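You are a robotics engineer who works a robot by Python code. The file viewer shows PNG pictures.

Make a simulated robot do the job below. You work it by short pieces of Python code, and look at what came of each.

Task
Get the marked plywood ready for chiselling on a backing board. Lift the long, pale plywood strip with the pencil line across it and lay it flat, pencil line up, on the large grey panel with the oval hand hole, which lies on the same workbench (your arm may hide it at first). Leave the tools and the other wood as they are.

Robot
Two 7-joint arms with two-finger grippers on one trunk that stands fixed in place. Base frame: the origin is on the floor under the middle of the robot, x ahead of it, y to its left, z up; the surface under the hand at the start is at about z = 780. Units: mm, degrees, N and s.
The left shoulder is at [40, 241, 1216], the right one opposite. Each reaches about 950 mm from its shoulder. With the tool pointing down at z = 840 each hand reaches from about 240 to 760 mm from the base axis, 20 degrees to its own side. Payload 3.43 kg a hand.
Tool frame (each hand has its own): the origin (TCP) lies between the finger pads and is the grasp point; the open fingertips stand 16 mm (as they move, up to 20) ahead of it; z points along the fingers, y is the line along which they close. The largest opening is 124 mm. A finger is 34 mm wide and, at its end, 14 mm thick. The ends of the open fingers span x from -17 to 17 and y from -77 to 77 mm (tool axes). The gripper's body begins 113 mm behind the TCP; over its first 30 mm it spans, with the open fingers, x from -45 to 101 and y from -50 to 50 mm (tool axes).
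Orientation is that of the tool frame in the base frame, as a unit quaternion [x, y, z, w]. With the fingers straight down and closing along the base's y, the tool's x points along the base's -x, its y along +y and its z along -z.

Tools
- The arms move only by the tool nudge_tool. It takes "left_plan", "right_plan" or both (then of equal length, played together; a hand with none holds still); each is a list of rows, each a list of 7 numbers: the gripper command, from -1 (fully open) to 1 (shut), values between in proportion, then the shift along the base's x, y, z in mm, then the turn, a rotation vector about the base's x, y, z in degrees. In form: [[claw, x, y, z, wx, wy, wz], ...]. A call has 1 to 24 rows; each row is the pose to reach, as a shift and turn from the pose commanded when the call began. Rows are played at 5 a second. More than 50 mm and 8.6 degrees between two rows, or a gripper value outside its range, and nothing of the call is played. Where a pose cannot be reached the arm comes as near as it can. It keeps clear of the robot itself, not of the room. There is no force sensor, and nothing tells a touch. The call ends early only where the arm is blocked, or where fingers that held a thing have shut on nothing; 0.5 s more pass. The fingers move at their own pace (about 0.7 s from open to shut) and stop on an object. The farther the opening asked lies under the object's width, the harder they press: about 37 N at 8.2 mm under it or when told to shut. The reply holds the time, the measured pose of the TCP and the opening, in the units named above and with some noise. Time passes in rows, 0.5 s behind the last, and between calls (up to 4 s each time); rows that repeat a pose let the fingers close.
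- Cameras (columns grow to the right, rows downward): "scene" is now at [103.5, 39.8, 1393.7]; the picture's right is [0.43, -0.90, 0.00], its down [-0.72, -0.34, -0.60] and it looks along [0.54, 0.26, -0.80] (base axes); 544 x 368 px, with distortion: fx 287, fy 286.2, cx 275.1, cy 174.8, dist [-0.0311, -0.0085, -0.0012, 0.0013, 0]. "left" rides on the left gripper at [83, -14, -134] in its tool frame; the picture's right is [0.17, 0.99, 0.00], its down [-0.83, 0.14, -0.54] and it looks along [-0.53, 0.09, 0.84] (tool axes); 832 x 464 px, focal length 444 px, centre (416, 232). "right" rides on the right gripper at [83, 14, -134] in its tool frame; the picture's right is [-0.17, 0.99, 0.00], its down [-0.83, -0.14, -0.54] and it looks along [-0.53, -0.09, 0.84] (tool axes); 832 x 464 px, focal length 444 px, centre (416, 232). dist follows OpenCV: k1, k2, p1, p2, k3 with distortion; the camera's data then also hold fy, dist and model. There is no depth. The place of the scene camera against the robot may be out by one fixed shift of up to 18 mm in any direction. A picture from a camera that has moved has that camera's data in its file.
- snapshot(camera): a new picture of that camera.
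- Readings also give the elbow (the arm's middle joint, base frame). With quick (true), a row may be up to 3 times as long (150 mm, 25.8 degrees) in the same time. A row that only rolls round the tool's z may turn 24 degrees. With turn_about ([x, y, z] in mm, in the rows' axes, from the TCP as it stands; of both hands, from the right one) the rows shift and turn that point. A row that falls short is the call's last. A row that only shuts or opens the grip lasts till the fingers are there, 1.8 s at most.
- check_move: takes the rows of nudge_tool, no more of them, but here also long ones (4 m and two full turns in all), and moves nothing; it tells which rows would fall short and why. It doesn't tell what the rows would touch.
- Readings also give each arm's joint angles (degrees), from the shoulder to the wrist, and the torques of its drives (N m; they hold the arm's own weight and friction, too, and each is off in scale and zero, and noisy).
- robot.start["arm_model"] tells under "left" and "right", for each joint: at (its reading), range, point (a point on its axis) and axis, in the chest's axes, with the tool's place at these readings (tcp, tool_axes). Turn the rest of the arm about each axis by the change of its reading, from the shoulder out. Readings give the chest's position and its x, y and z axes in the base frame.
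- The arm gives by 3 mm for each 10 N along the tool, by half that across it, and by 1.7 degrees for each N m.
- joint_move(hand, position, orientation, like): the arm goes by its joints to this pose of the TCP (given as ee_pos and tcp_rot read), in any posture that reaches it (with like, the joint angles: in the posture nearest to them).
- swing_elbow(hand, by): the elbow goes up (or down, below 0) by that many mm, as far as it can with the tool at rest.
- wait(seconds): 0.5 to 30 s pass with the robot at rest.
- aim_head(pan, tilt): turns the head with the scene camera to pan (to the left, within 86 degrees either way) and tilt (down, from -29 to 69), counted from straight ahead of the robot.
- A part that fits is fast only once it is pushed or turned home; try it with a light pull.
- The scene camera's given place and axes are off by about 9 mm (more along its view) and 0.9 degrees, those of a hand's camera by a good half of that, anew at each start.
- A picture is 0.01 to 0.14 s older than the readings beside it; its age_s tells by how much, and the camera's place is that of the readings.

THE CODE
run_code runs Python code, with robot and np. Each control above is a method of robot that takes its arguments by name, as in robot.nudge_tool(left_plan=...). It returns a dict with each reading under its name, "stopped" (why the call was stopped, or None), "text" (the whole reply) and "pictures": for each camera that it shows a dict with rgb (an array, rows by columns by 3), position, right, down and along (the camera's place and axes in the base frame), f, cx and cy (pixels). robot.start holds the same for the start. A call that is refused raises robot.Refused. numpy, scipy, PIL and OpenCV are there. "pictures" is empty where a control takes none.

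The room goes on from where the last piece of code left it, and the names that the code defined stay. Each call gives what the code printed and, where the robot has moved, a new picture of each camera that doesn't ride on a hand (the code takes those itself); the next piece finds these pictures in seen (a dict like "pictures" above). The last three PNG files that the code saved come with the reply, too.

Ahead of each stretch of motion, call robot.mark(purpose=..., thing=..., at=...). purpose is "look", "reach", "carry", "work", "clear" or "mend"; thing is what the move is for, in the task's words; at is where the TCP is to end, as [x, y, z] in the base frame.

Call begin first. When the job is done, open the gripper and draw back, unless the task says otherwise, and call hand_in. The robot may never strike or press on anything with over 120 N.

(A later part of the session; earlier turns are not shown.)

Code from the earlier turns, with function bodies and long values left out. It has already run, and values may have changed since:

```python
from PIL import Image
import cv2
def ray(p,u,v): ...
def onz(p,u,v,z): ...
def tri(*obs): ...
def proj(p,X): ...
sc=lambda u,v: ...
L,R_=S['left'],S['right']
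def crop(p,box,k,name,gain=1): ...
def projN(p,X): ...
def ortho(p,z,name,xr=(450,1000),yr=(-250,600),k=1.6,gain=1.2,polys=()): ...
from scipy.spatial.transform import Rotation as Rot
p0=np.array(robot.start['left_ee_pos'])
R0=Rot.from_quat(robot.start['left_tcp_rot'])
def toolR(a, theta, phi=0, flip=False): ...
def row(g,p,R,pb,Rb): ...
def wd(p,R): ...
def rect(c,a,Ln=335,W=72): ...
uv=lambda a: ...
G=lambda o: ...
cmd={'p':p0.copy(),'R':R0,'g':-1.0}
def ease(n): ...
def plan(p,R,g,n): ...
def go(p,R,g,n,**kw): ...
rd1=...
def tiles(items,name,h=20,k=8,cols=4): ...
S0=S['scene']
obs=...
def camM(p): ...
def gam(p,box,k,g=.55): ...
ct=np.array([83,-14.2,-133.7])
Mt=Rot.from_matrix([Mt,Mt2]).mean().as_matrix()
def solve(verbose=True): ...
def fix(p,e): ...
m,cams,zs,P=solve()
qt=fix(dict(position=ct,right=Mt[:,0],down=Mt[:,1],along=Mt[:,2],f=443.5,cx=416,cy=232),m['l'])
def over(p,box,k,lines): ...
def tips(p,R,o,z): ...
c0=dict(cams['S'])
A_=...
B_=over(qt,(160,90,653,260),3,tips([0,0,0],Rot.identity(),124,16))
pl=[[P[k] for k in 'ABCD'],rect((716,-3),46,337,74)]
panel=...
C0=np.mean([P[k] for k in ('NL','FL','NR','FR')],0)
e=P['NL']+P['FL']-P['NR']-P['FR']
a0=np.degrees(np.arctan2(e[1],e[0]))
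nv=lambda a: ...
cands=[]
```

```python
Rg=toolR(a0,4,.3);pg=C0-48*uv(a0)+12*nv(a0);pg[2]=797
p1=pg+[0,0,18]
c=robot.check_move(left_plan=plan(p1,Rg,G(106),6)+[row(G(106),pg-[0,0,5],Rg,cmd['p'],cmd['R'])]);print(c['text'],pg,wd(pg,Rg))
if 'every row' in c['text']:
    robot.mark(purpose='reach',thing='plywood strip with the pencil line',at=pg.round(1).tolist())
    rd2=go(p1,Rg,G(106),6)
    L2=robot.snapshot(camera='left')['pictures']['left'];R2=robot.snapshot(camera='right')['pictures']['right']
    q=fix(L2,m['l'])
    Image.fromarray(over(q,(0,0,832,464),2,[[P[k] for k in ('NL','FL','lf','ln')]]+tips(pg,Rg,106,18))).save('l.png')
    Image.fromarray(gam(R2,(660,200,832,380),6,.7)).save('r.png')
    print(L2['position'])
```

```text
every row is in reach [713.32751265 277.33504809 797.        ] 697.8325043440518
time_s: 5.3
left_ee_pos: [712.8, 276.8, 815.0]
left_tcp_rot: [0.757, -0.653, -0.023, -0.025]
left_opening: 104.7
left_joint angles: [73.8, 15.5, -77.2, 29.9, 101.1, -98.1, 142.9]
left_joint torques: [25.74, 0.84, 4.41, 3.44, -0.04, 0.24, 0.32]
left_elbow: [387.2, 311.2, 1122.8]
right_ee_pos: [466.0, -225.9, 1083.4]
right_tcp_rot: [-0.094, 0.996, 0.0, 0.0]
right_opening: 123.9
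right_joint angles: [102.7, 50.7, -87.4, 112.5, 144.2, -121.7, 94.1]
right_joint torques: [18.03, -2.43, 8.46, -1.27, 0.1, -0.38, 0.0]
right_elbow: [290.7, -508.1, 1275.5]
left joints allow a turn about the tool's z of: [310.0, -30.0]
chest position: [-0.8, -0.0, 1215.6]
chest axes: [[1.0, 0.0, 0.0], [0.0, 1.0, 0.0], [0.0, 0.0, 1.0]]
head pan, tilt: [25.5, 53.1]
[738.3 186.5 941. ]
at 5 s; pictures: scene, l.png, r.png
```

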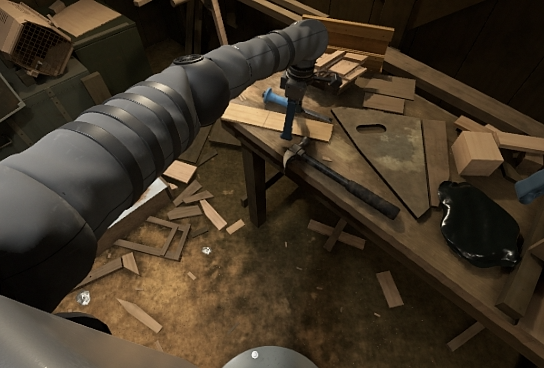

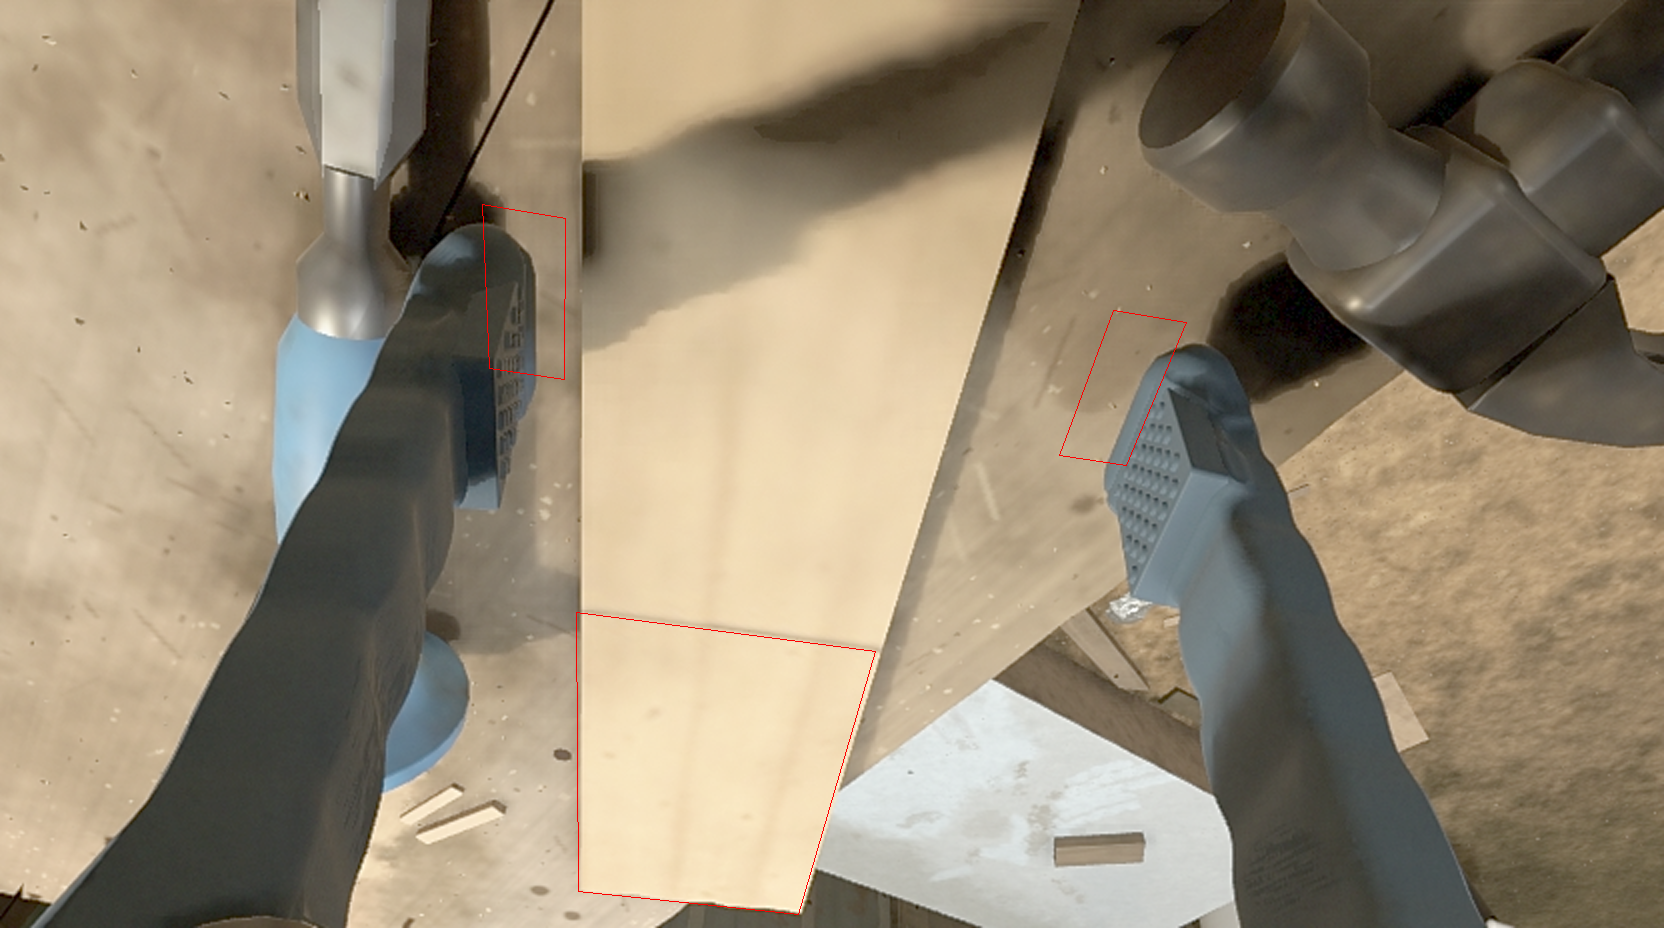

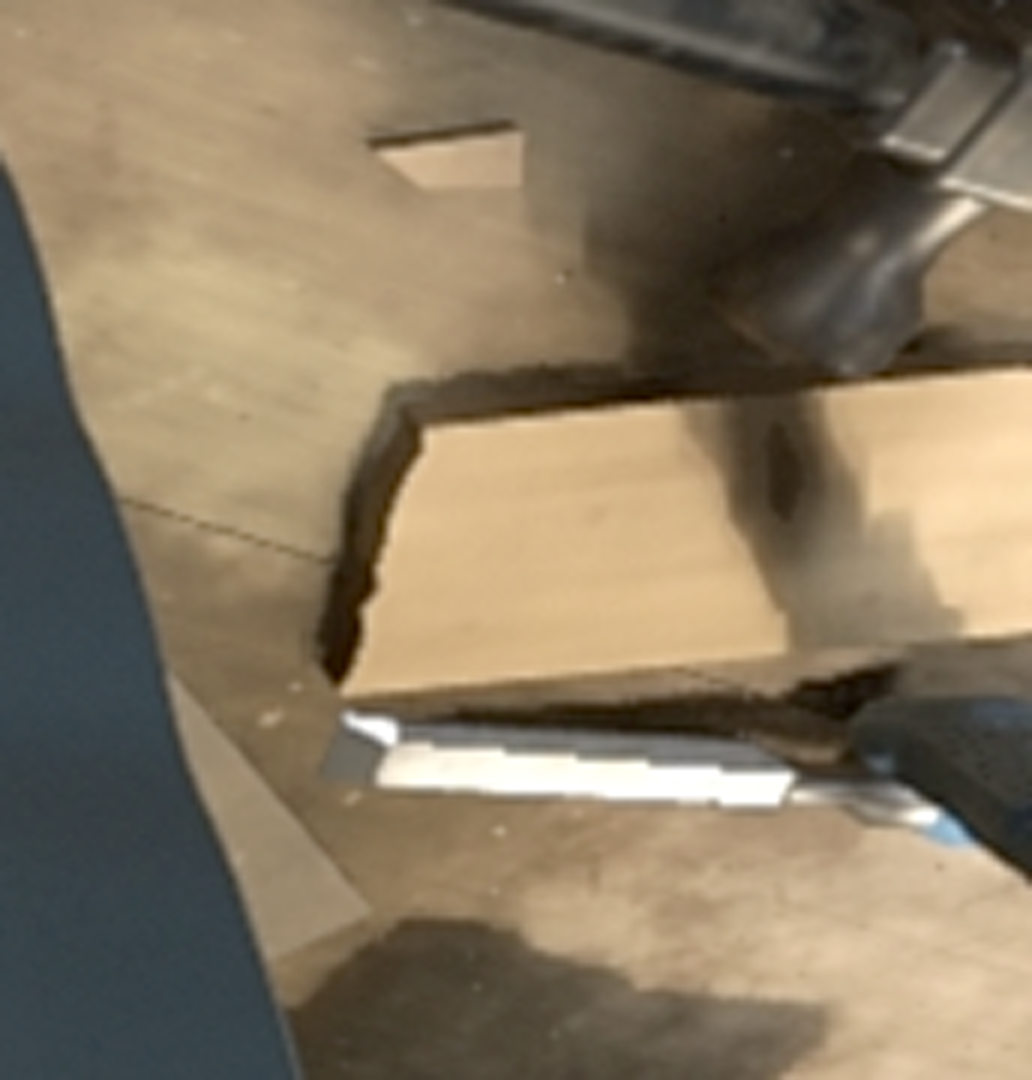

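```python
pg[2]=796.5
rd3=go(pg,Rg,G(106),4)
L3=robot.snapshot(camera='left')['pictures']['left'];R3=robot.snapshot(camera='right')['pictures']['right']
q=fix(L3,m['l'])
Image.fromarray(over(q,(0,0,832,464),2,[[P[k] for k in ('NL','FL','lf','ln')]])).save('l.png')
Image.fromarray(gam(R3,(660,200,832,380),6,.7)).save('r.png')
print(L3['position'])
```

```text
time_s: 6.4
left_ee_pos: [711.9, 277.5, 798.2]
left_tcp_rot: [0.756, -0.654, -0.023, -0.024]
left_opening: 104.7
left_joint angles: [72.9, 13.5, -76.9, 25.6, 100.0, -95.8, 139.8]
left_joint torques: [22.74, 1.6, 2.9, 2.83, -0.11, -0.18, 0.3]
left_elbow: [389.6, 298.3, 1117.7]
right_ee_pos: [465.8, -226.2, 1083.4]
right_tcp_rot: [-0.094, 0.996, 0.0, 0.0]
right_opening: 123.9
right_joint angles: [102.8, 50.7, -87.4, 112.5, 144.2, -121.8, 94.1]
right_joint torques: [18.23, -2.91, 8.37, -1.24, 0.08, -0.33, 0.01]
right_elbow: [290.7, -508.1, 1275.5]
left joints allow a turn about the tool's z of: [310.0, -30.0]
chest position: [-1.0, -0.2, 1215.6]
chest axes: [[1.0, -0.0001, 0.0002], [0.0001, 1.0, 0.0001], [-0.0002, -0.0001, 1.0]]
head pan, tilt: [25.5, 53.1]
[739.4 187.7 926.7]
at 6 s; pictures: scene, l.png, r.png
```

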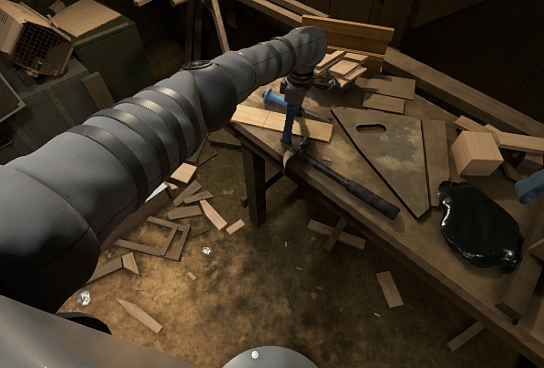

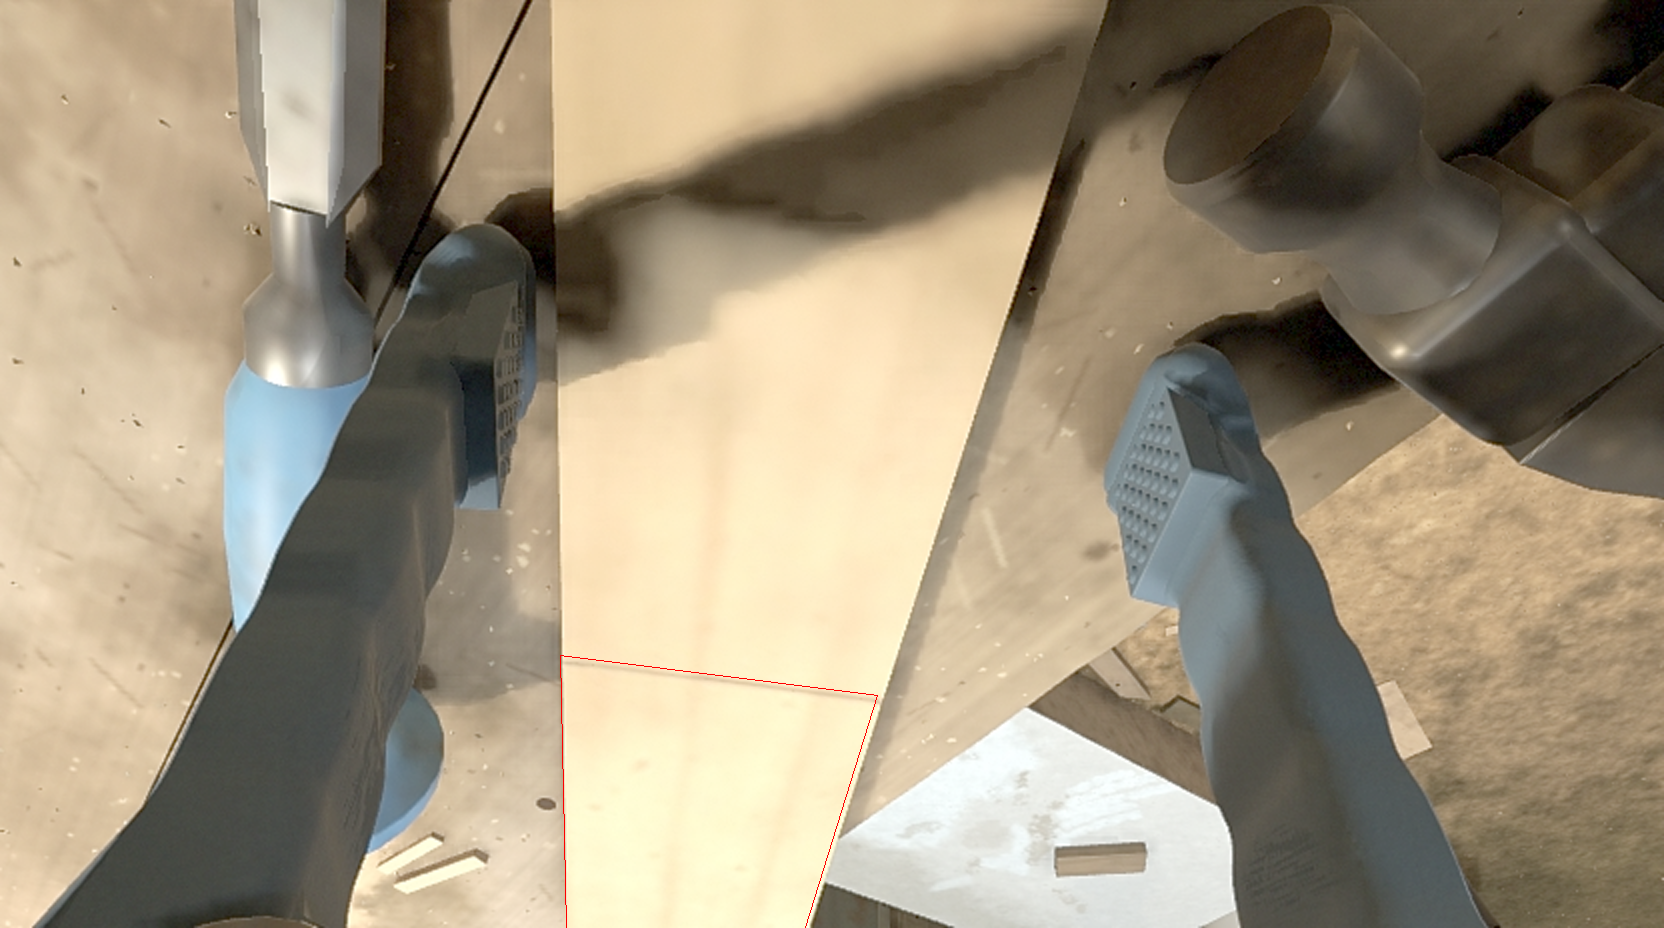

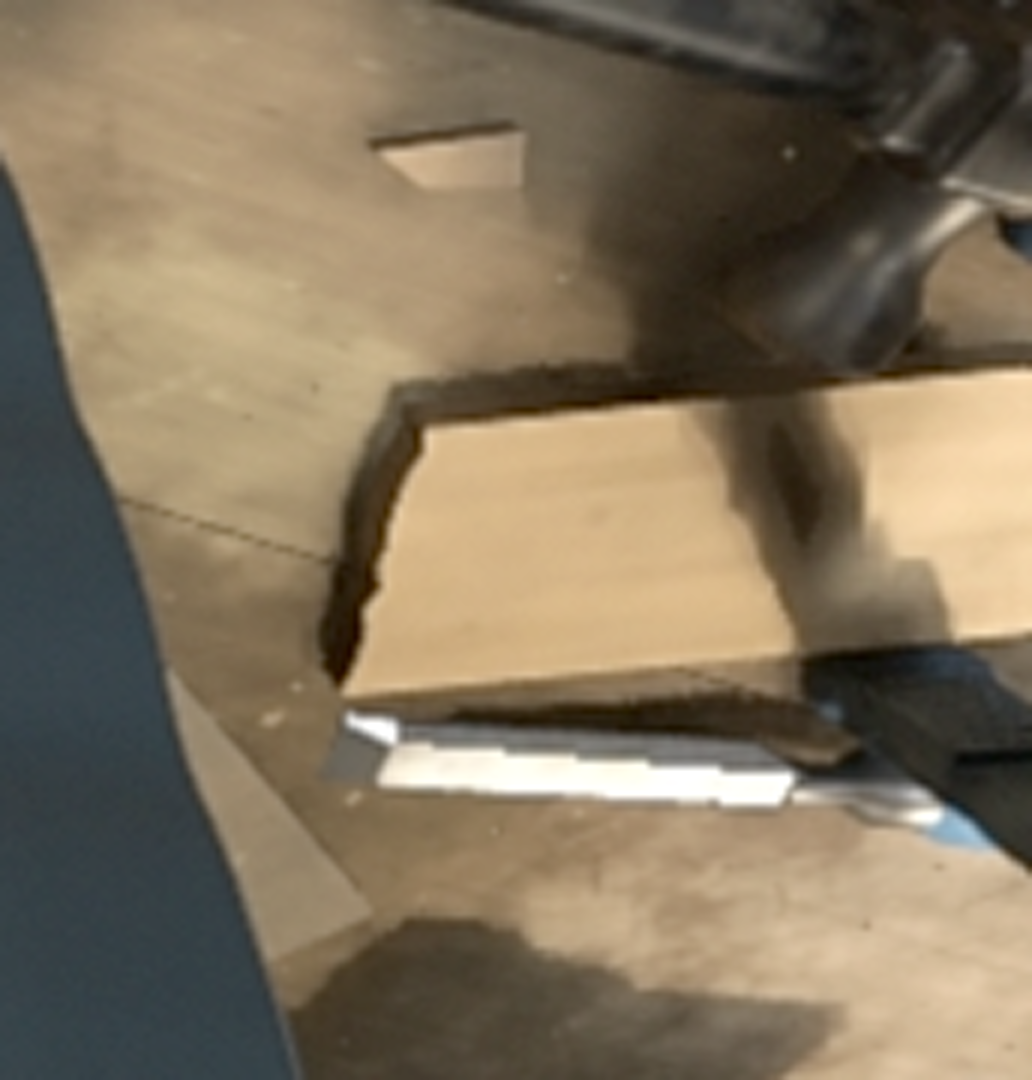

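```python
rows=[[G(96),0,0,1.8,0,0,0],[G(85),0,0,2.5,0,0,0],[G(74),0,0,2.8,0,0,0],[1,0,0,2.8,0,0,0]]
r=robot.nudge_tool(left_plan=rows);cmd['p']=cmd['p']+[0,0,2.8];cmd['g']=1;print(r['text']);rd4=r
L4=robot.snapshot(camera='left')['pictures']['left'];R4=robot.snapshot(camera='right')['pictures']['right']
Image.fromarray(gam(L4,(0,0,832,464),2)).save('l.png')
Image.fromarray(gam(R4,(660,200,832,380),6,.7)).save('r.png');print(L4['position'])
```

```text
time_s: 8.6
left_ee_pos: [712.8, 277.3, 799.4]
left_tcp_rot: [0.758, -0.651, -0.025, -0.021]
left_opening: 73.6
left_joint angles: [73.1, 12.8, -76.6, 24.1, 100.1, -96.0, 139.3]
left_joint torques: [23.98, 1.46, 2.77, 2.79, -0.24, 0.58, 0.44]
left_elbow: [391.6, 293.7, 1116.7]
right_ee_pos: [465.8, -226.1, 1083.4]
right_tcp_rot: [-0.094, 0.996, 0.0, 0.001]
right_opening: 123.9
right_joint angles: [102.7, 50.7, -87.4, 112.5, 144.2, -121.7, 94.1]
right_joint torques: [18.29, -3.12, 8.35, -1.07, 0.11, -0.35, -0.01]
right_elbow: [290.7, -508.1, 1275.5]
left joints allow a turn about the tool's z of: [310.0, -30.0]
chest position: [-1.1, -0.2, 1215.6]
chest axes: [[1.0, 0.0, 0.0003], [0.0, 1.0, 0.0001], [-0.0003, -0.0001, 1.0]]
head pan, tilt: [25.5, 53.1]
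[741.  187.2 928.7]
at 9 s; pictures: scene, l.png, r.png
```

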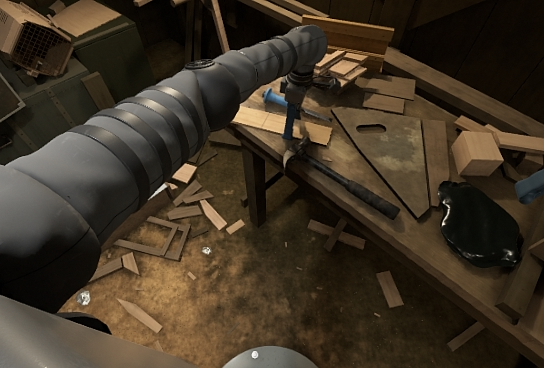

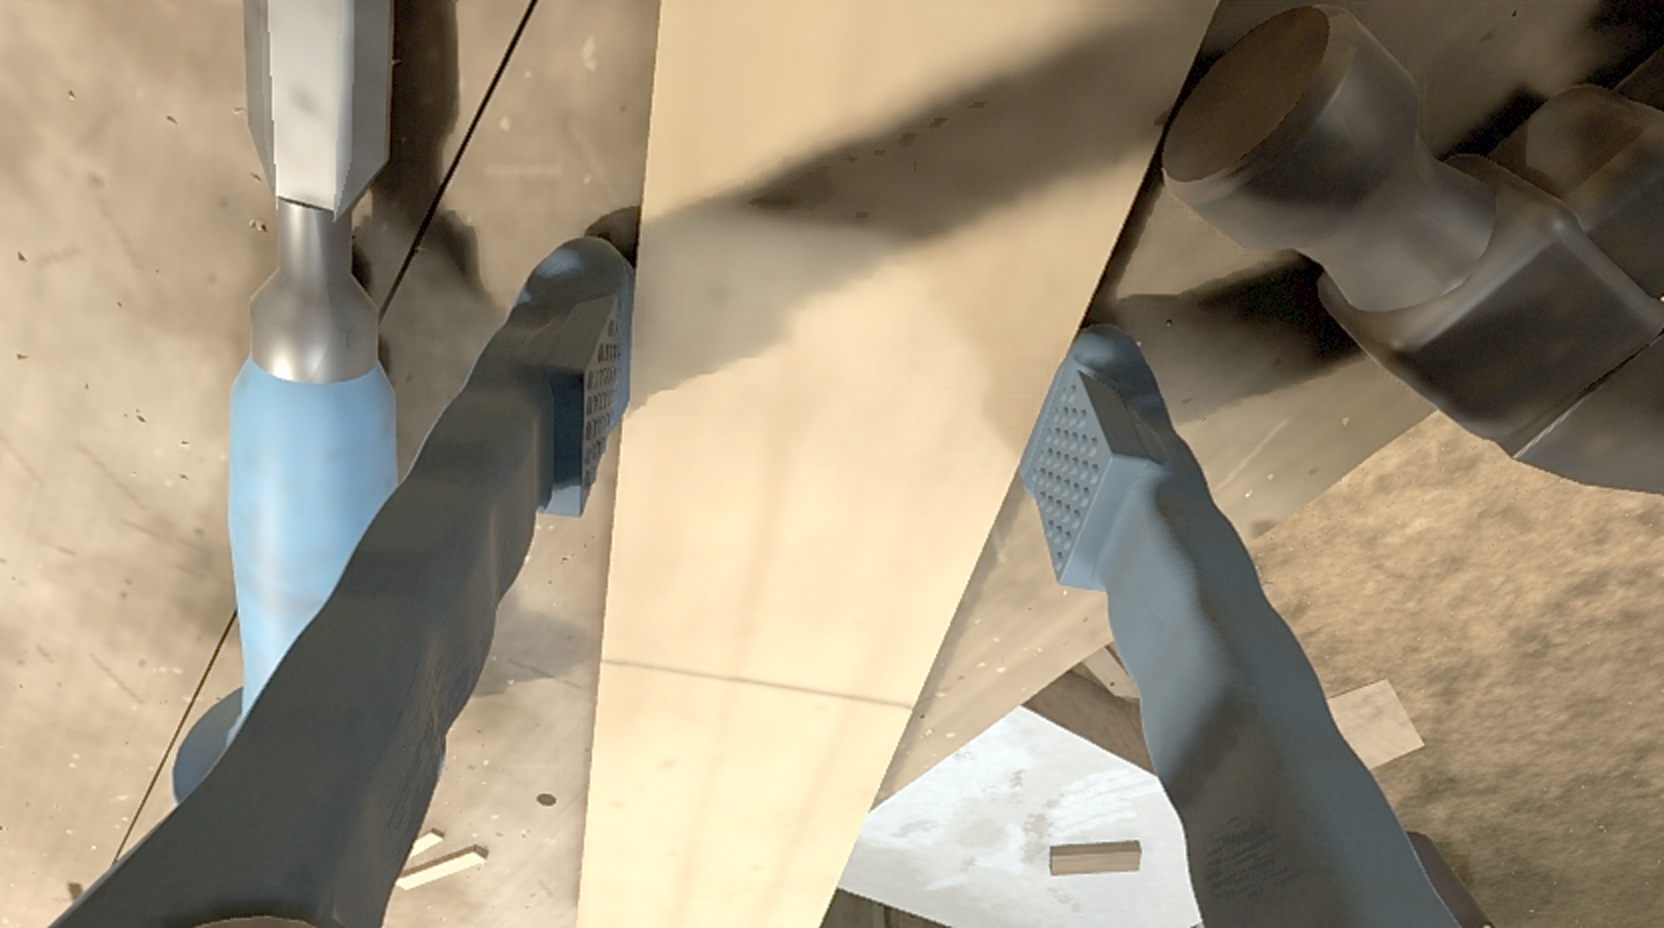

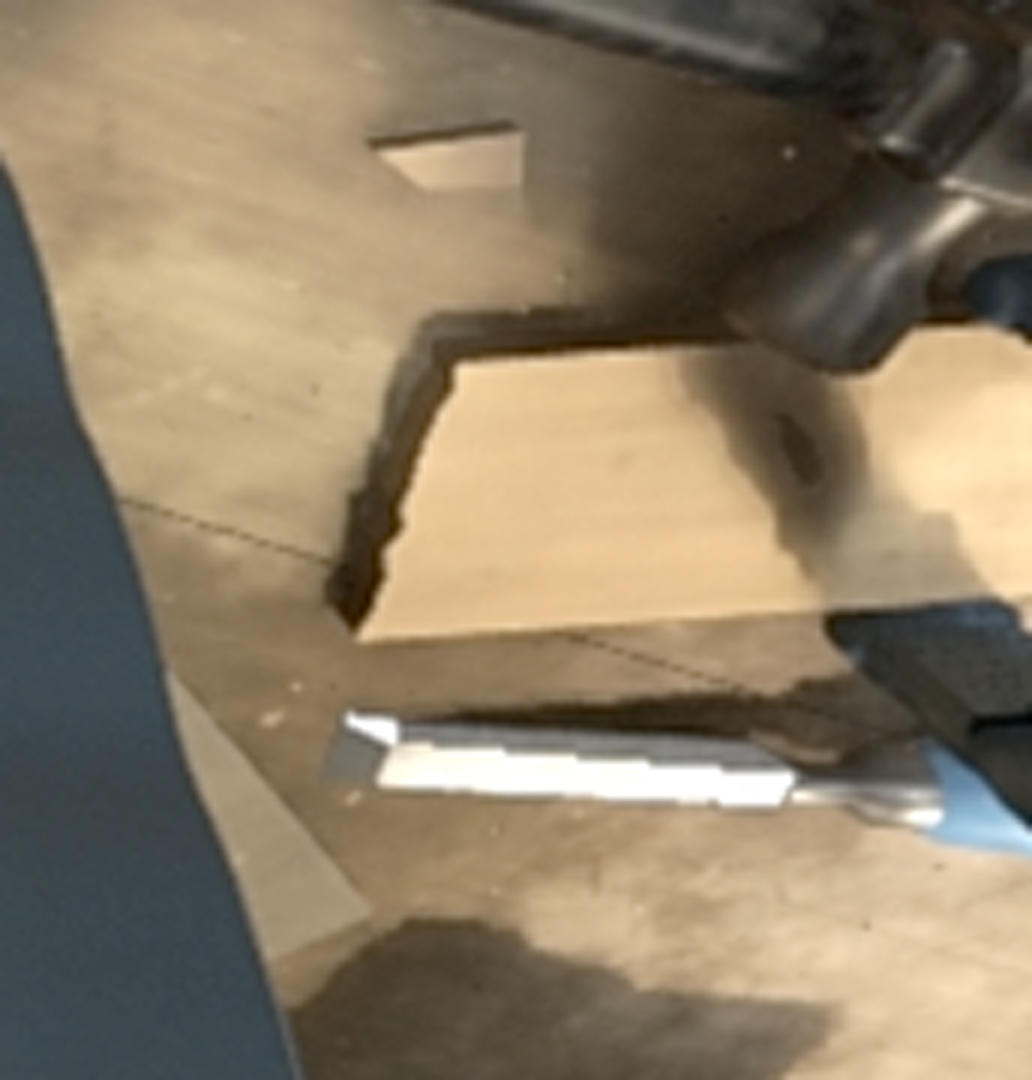

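```python
pgc=cmd['p'].copy()
rows=[[1,1,0,4,0,0,0],[1,3,0,13,0,0,0],[1,4,0,28,0,0,0],[1,4,0,48,0,0,0],[1,3,0,66,0,0,0],[1,2,0,75,0,0,0]]
robot.mark(purpose='carry',thing='plywood strip with the pencil line',at=(pgc+[2,0,75]).round(1).tolist())
r=robot.nudge_tool(left_plan=rows);cmd['p']=cmd['p']+[2,0,75];print(r['text']);rd5=r
L5=robot.snapshot(camera='left')['pictures']['left'];R5=robot.snapshot(camera='right')['pictures']['right']
Image.fromarray(gam(L5,(0,0,832,464),2)).save('l.png')
Image.fromarray(R5['rgb']).save('r.png');print(L5['position'])
```

```text
time_s: 10.3
left_ee_pos: [714.3, 276.1, 873.1]
left_tcp_rot: [0.759, -0.65, -0.024, -0.023]
left_opening: 73.6
left_joint angles: [77.0, 18.7, -74.4, 37.2, 104.3, -107.2, 150.4]
left_joint torques: [27.33, 0.77, 5.51, 3.64, 0.08, 0.02, 0.36]
left_elbow: [389.1, 329.9, 1143.8]
right_ee_pos: [466.1, -226.1, 1083.3]
right_tcp_rot: [-0.094, 0.996, 0.0, 0.0]
right_opening: 123.9
right_joint angles: [102.7, 50.7, -87.4, 112.5, 144.2, -121.7, 94.1]
right_joint torques: [18.72, -3.22, 8.25, -1.2, 0.09, -0.35, 0.0]
right_elbow: [288.5, -505.1, 1275.1]
left joints allow a turn about the tool's z of: [320.0, -20.0]
chest position: [-0.7, -0.1, 1215.6]
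chest axes: [[1.0, 0.0, -0.0001], [0.0, 1.0, 0.0], [0.0001, 0.0, 1.0]]
head pan, tilt: [25.5, 53.1]
[ 742.6  186.4 1001.5]
at 10 s; pictures: scene, l.png, r.png
```

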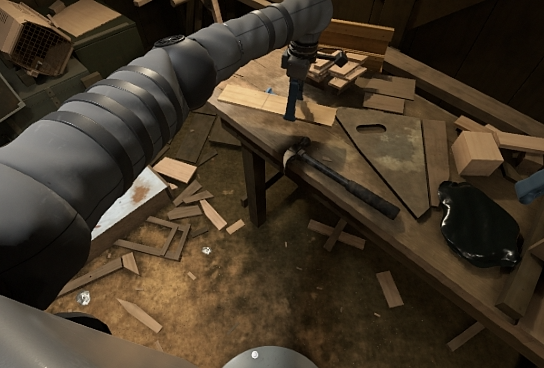

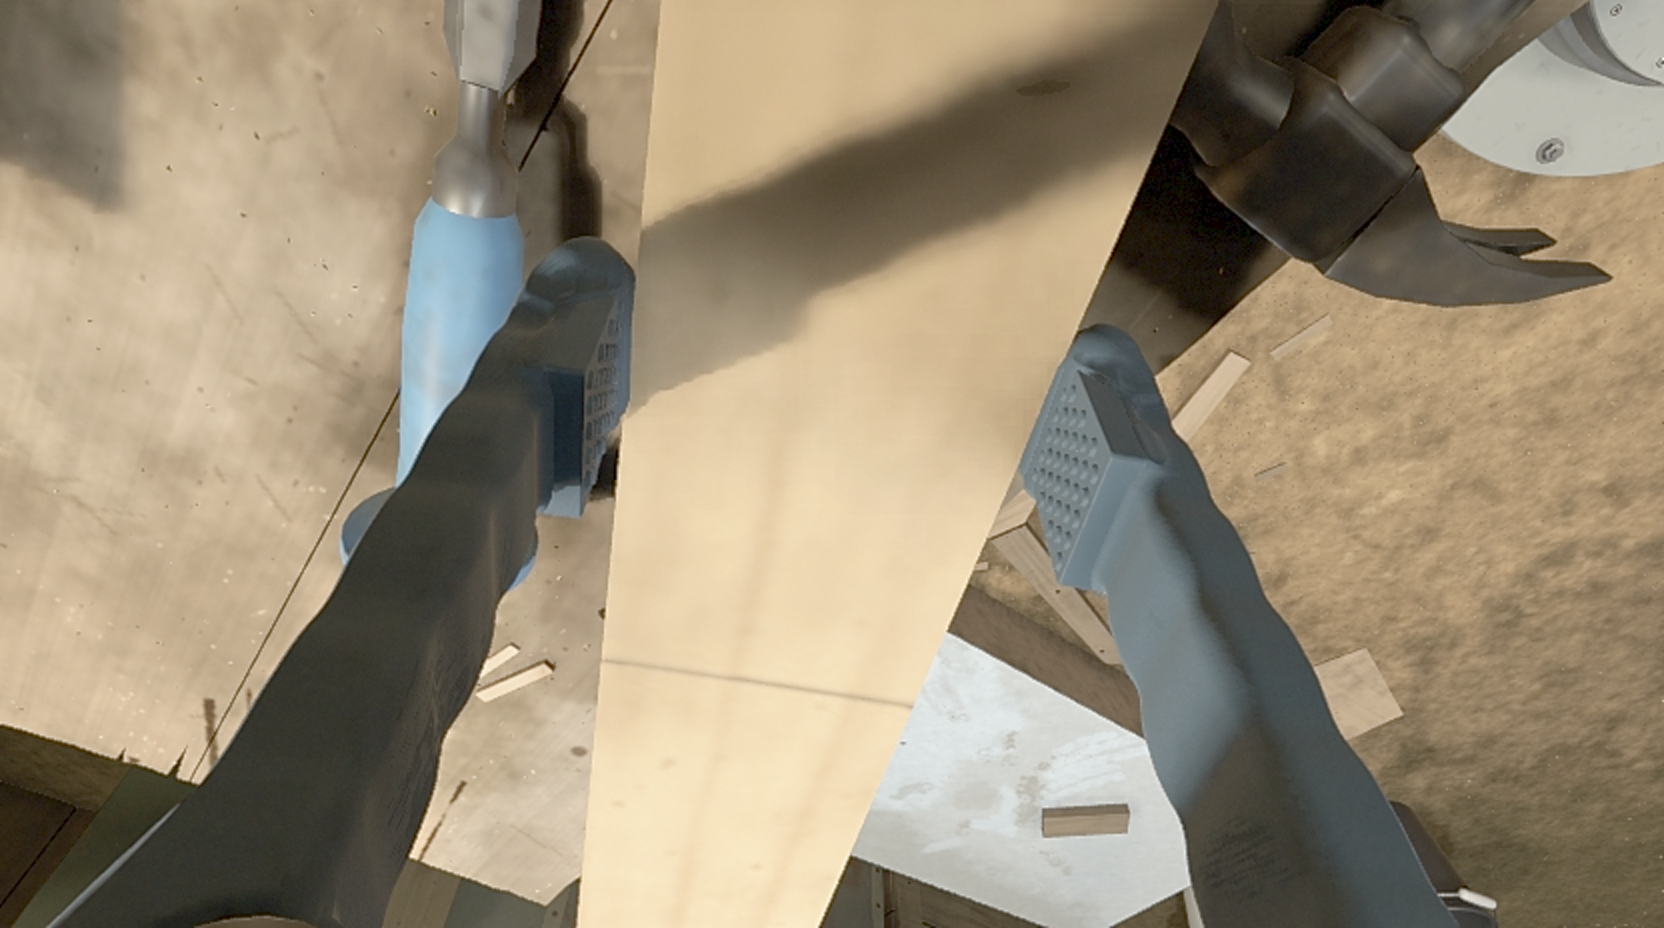

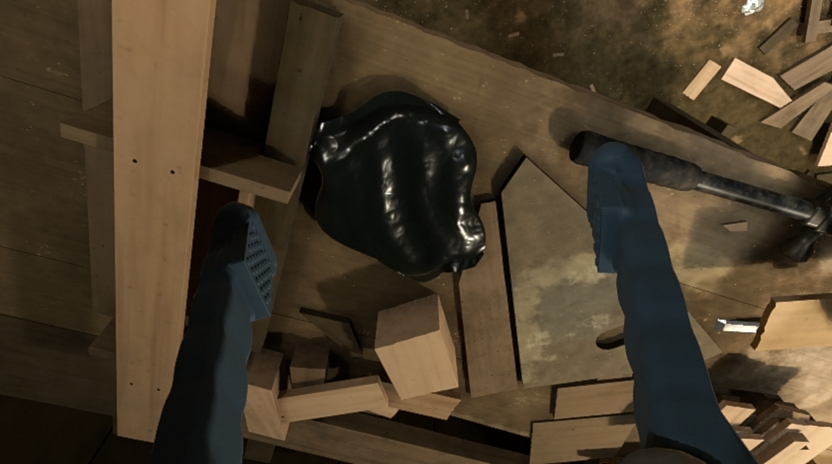

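```python
q=fix(L4,m['l']);h=lambda u,v:onz(q,u/2-.25,v/2-.25,786.5)
f1,f2,n1,n2=h(659,0),h(576,927),h(1218,0),h(820,927);lf4,ln4=h(601,660),h(912,707)
e=(f2-f1)+(n2-n1);a4=np.degrees(np.arctan2(e[1],e[0]))
off=((P['ln']+P['lf'])/2-C0)@uv(a0);C4=(lf4+ln4)/2-off*uv(a4)
print(a4,C4,off,np.linalg.norm(lf4-ln4),(C4-pgc)@uv(a4),(C4-pgc)@nv(a4))
bot4=np.array([[x,y,777.5] for x,y in rect(C4,a4,338,74)])
def place(c,a,roll):
    D=Rot.from_rotvec(-uv(a)*np.radians(roll))*Rot.from_euler('z',a-a4,degrees=True)
    b=D.apply(bot4-pgc);p=np.array([c[0],c[1],0])-b.mean(0);p[2]=790.9-b[:,2].min()
    return p,D*Rg,b+p
for c_,roll in (((718,6),3),((721,10),3),((724,13),3.3)):
    pp,Rp,b=place(c_,47.5,roll);print(c_,pp.round(1),wd(pp,Rp),b.round(0).tolist())
    print(robot.check_move(left_plan=plan(pp+[0,0,45],Rp,1,14)+[row(1,pp-[0,0,2],Rp,cmd['p'],cmd['R'])])['text'])
pp,Rp,b=place((721,10),47.5,3)
ortho(cams['S'],791,'o2.png',xr=(500,950),yr=(-220,300),k=2.2,gain=1.5,polys=[b])
```

```text
96.57417377662178 [707.98621813 327.19498562 786.5       ] 32.9322733685344 74.78340744358611 50.143603618936595 -0.40226030936228624
(718, 6) [683.  -29.9 814.6] 698.0928595256097 [[805.0, 156.0, 791.0], [859.0, 106.0, 795.0], [631.0, -144.0, 795.0], [577.0, -94.0, 791.0]]
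every row is in reach
(721, 10) [686.  -25.9 814.6] 699.2108799401622 [[808.0, 160.0, 791.0], [862.0, 110.0, 795.0], [634.0, -140.0, 795.0], [580.0, -90.0, 791.0]]
every row is in reach
(724, 13) [688.9 -22.9 814.8] 699.4404648709404 [[811.0, 163.0, 791.0], [865.0, 113.0, 795.0], [637.0, -137.0, 795.0], [583.0, -87.0, 791.0]]
every row is in reach
at 10 s; pictures: scene, o2.png
```

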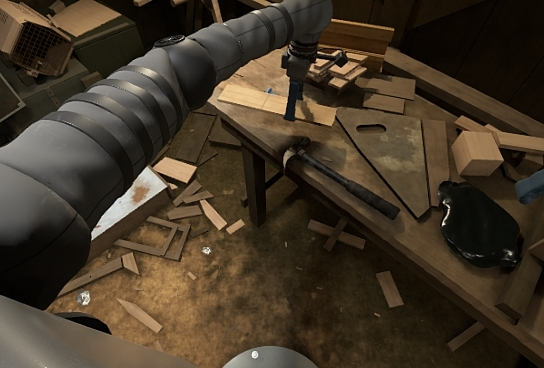

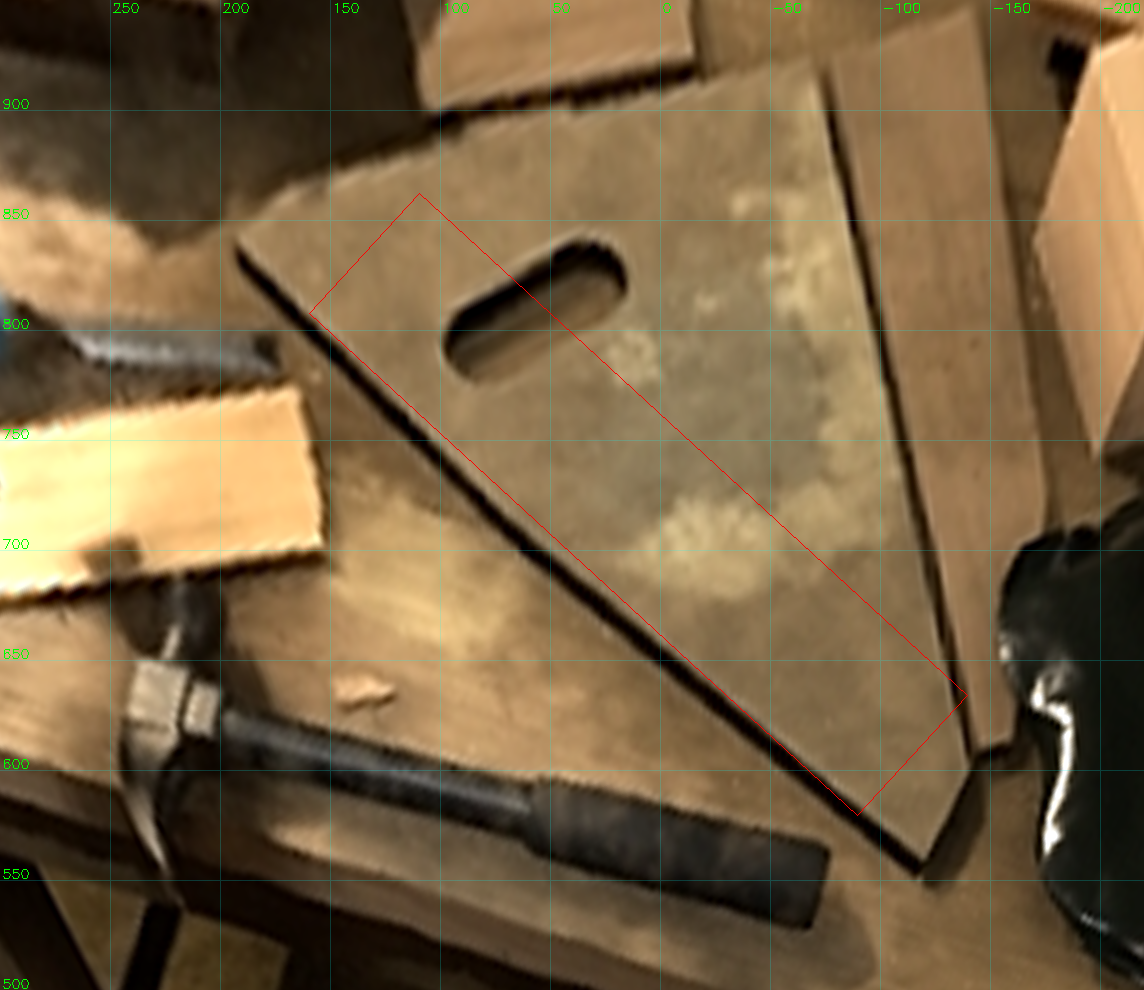

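```python
pp,Rp,b=place((725,13.5),47.5,3.4);print(pp,wd(pp,Rp))
ph=pp+[0,0,15]
rows=plan(ph,Rp,1,14);dz=ph[2]-cmd['p'][2]
rows.append(list(rows[-1]))
for rw,f in zip(rows,[0,0,0,0,0,0,0,.02,.07,.16,.3,.48,.68,.87,1]): rw[3]=dz*f
c=robot.check_move(left_plan=rows);print(c['text'])
if 'every row' in c['text']:
    robot.mark(purpose='carry',thing='plywood strip onto the grey panel',at=pp.round(1).tolist())
    r=robot.nudge_tool(left_plan=rows);cmd.update(p=ph,R=Rp);print(r['text']);rd6=r
    L6=robot.snapshot(camera='left')['pictures']['left'];R6=robot.snapshot(camera='right')['pictures']['right'];S6=robot.snapshot(camera='scene')['pictures']['scene']
    Image.fromarray(over(fix(L6,m['l']),(0,0,832,464),2,[b+[0,0,24],[[*x,790.9] for x in panel[:4]]])).save('l.png')
    Image.fromarray(over(fix(R6,m['r']),(400,100,832,420),3,[b+[0,0,24]])).save('r.png')
    Image.fromarray(over(fix(S6,m['s']),(250,50,500,250),5,[b+[0,0,24]])).save('s.png')
```

```text
[689.87420262 -22.32500073 814.832108  ] 699.7134155219047
every row is in reach
time_s: 13.9
left_ee_pos: [688.2, -21.9, 830.3]
left_tcp_rot: [-0.419, 0.907, -0.014, 0.044]
left_opening: 73.6
left_joint angles: [74.0, -10.1, -76.3, 26.8, 93.2, -95.1, 115.2]
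left_joint torques: [25.36, -2.45, 3.95, 4.39, -0.1, 0.28, 0.31]
left_elbow: [383.5, 147.7, 1123.4]
right_ee_pos: [466.1, -226.0, 1083.3]
right_tcp_rot: [-0.094, 0.996, 0.0, 0.0]
right_opening: 123.9
right_joint angles: [102.8, 50.7, -87.4, 112.5, 144.2, -121.7, 94.1]
right_joint torques: [17.83, -2.4, 8.44, -1.14, 0.09, -0.33, -0.03]
right_elbow: [290.7, -505.1, 1272.7]
left joints allow a turn about the tool's z of: [280.0, -50.0]
chest position: [-0.8, -0.1, 1215.6]
chest axes: [[1.0, 0.0, 0.0], [0.0, 1.0, 0.0], [0.0, 0.0, 1.0]]
head pan, tilt: [25.5, 53.1]
at 14 s; pictures: scene, l.png, r.png, s.png
```

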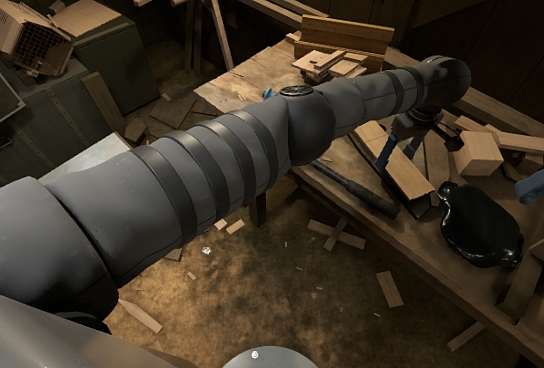

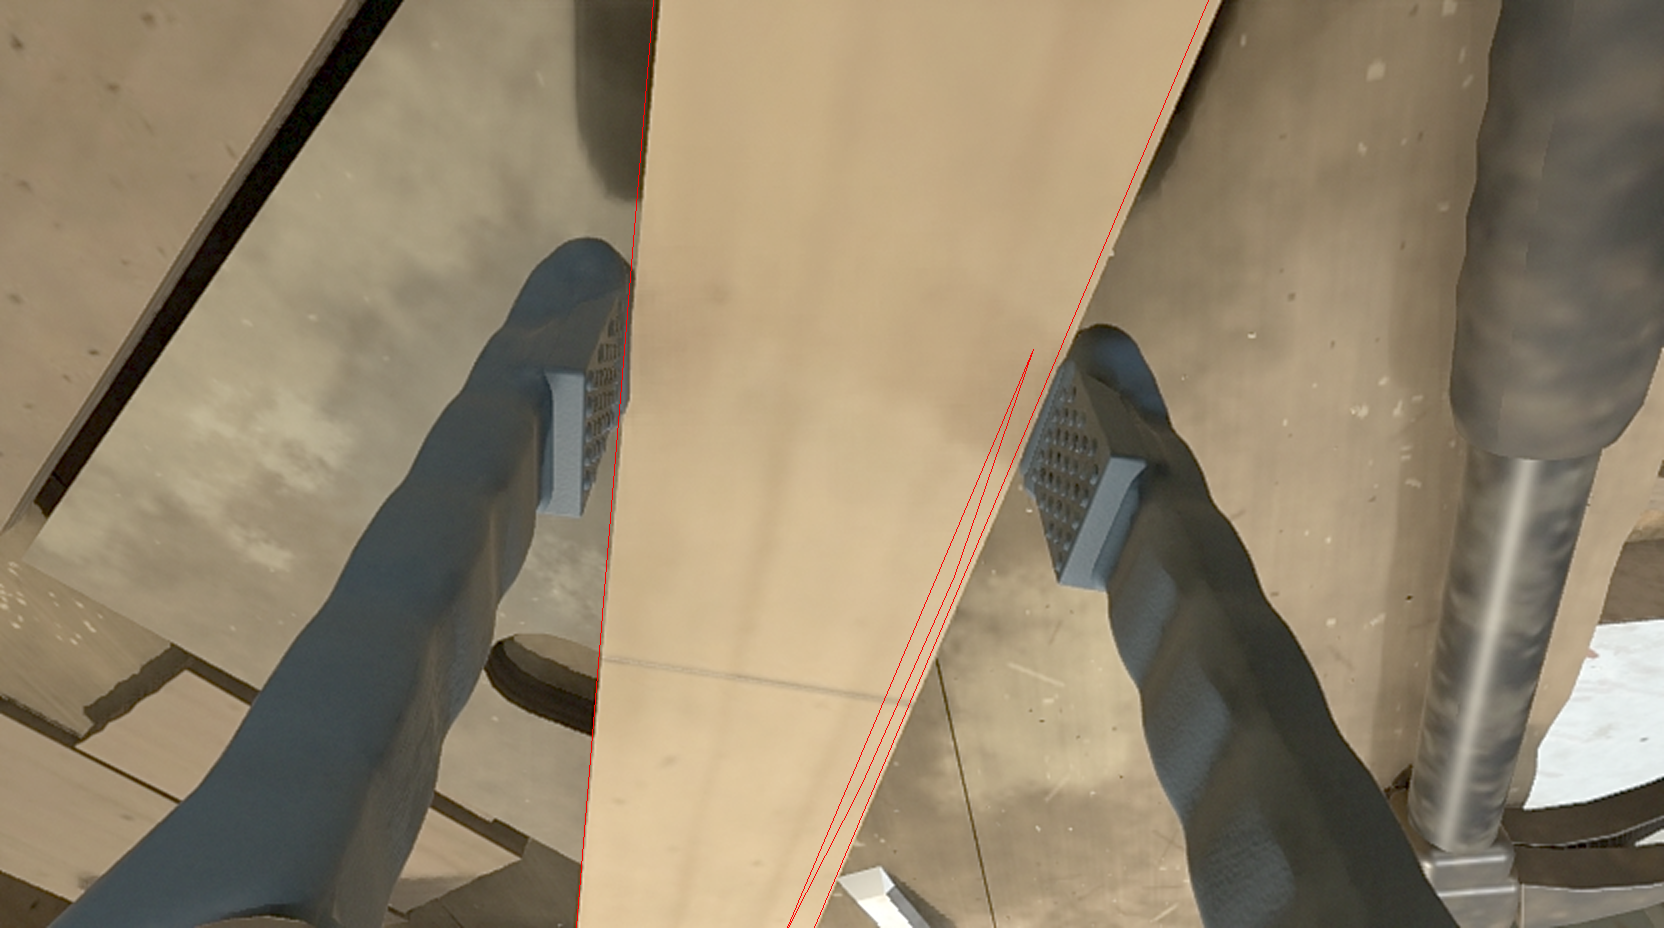

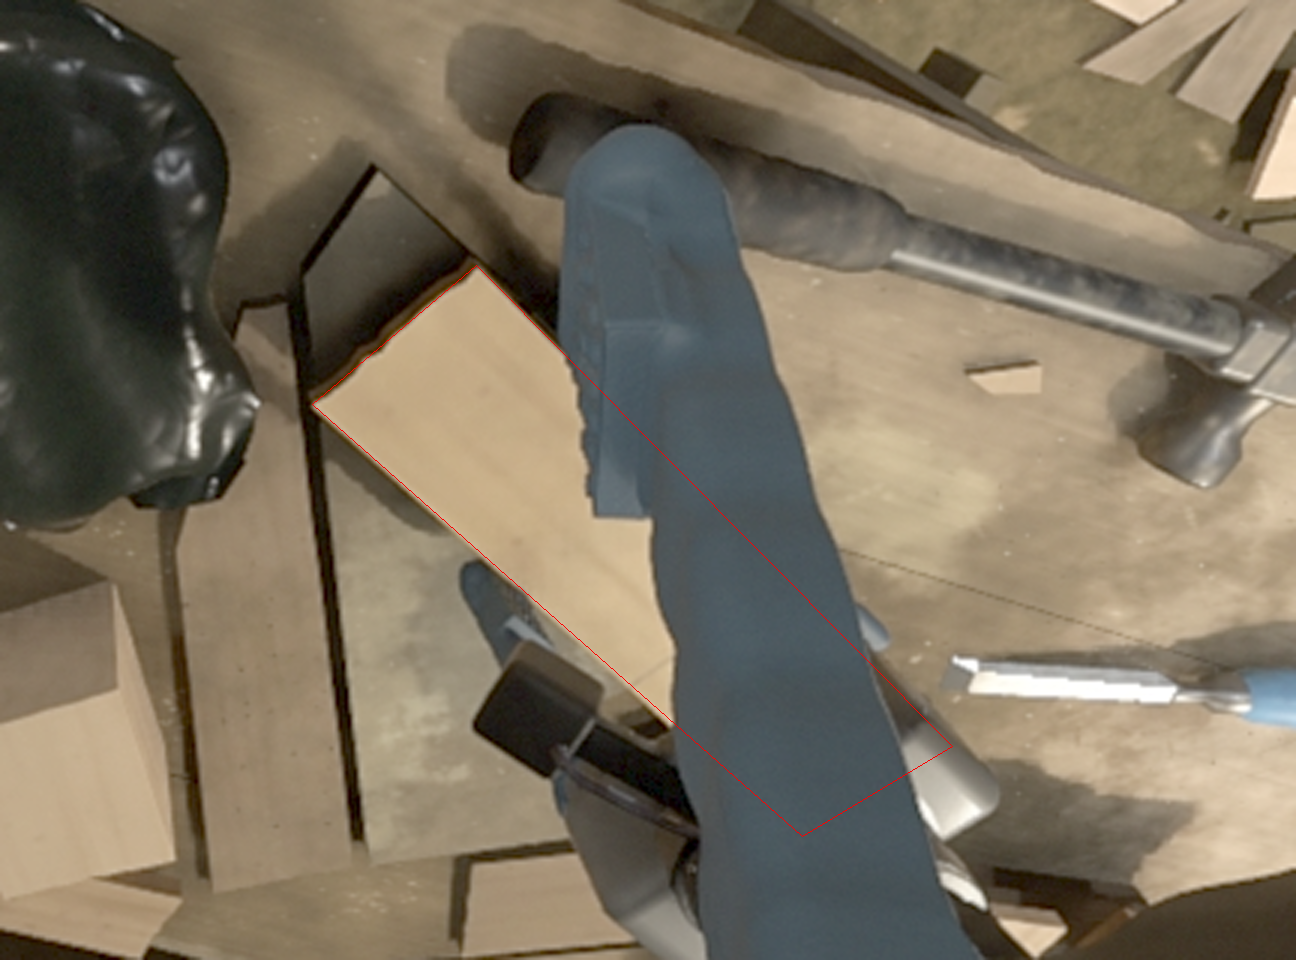

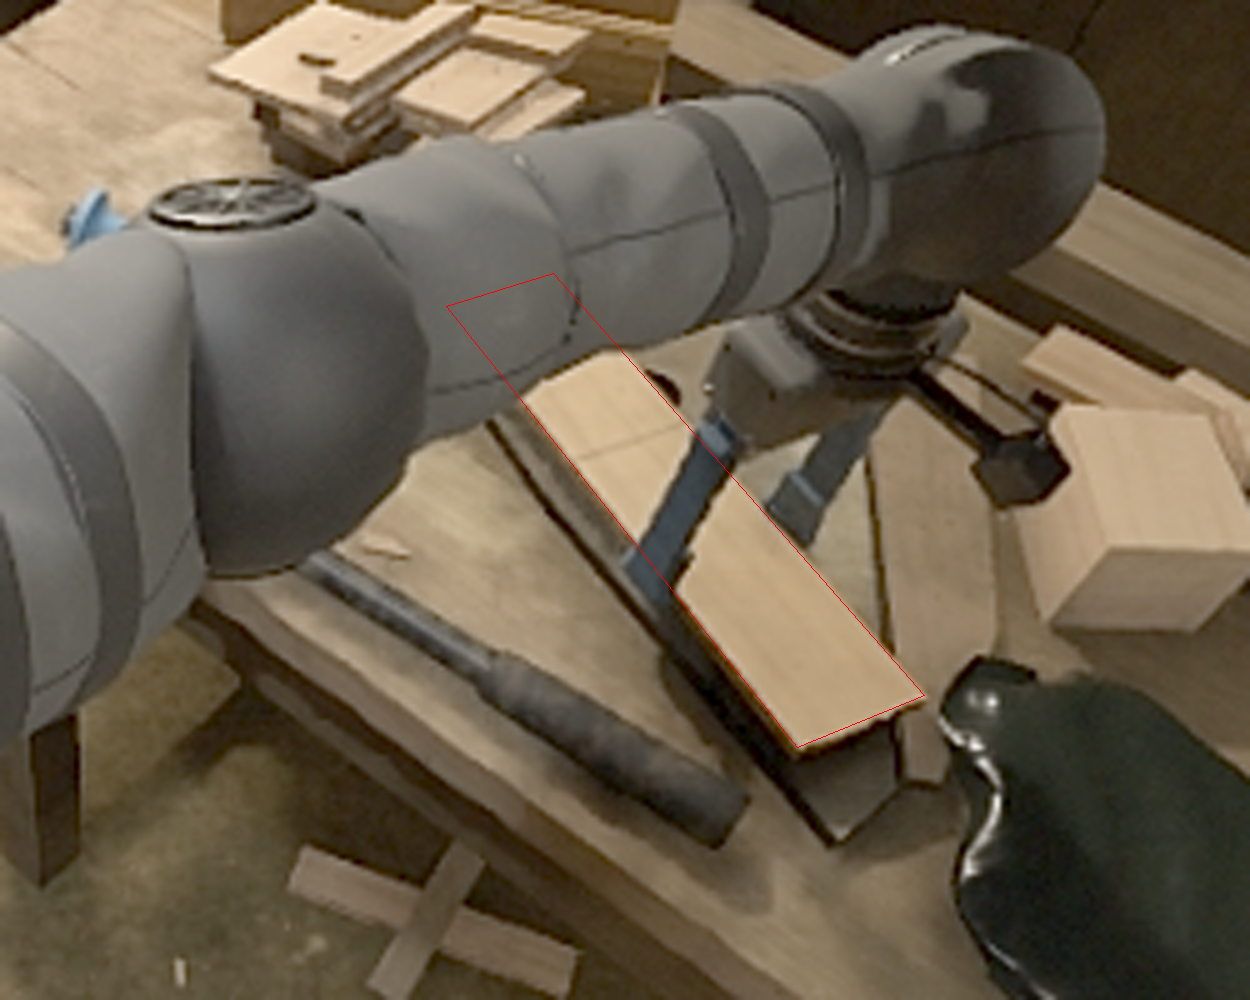

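```python
pd_=pp+[.8,-.3,-2]
c=robot.check_move(left_plan=plan(pd_,Rp,1,5));print(c['text'],wd(pd_,Rp))
if 'every row' in c['text']:
    rd7=go(pd_,Rp,1,5)
    L7=robot.snapshot(camera='left')['pictures']['left'];R7=robot.snapshot(camera='right')['pictures']['right'];S7=robot.snapshot(camera='scene')['pictures']['scene']
    Image.fromarray(gam(L7,(0,0,832,464),2)).save('l.png')
    Image.fromarray(gam(R7,(450,130,650,360),5)).save('r.png')
    Image.fromarray(gam(S7,(310,100,470,240),7)).save('s.png')
```

```text
every row is in reach 700.9958423020821
time_s: 15.6
left_ee_pos: [688.0, -22.0, 815.5]
left_tcp_rot: [-0.418, 0.907, -0.011, 0.044]
left_opening: 73.6
left_joint angles: [73.5, -13.2, -76.2, 20.0, 91.8, -91.9, 110.7]
left_joint torques: [23.79, -3.03, 2.94, 4.21, 0.28, 0.59, 0.34]
left_elbow: [378.3, 129.2, 1125.5]
right_ee_pos: [466.0, -226.0, 1083.4]
right_tcp_rot: [-0.094, 0.996, 0.0, 0.0]
right_opening: 123.9
right_joint angles: [102.8, 50.7, -87.4, 112.5, 144.2, -121.7, 94.1]
right_joint torques: [18.1, -2.96, 8.21, -1.06, 0.09, -0.36, -0.01]
right_elbow: [290.7, -505.1, 1272.7]
left joints allow a turn about the tool's z of: [280.0, -60.0]
chest position: [-0.9, -0.1, 1215.6]
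chest axes: [[1.0, 0.0001, 0.0001], [-0.0001, 1.0, 0.0], [-0.0001, 0.0, 1.0]]
head pan, tilt: [25.5, 53.1]
at 16 s; pictures: scene, l.png, r.png, s.png
```

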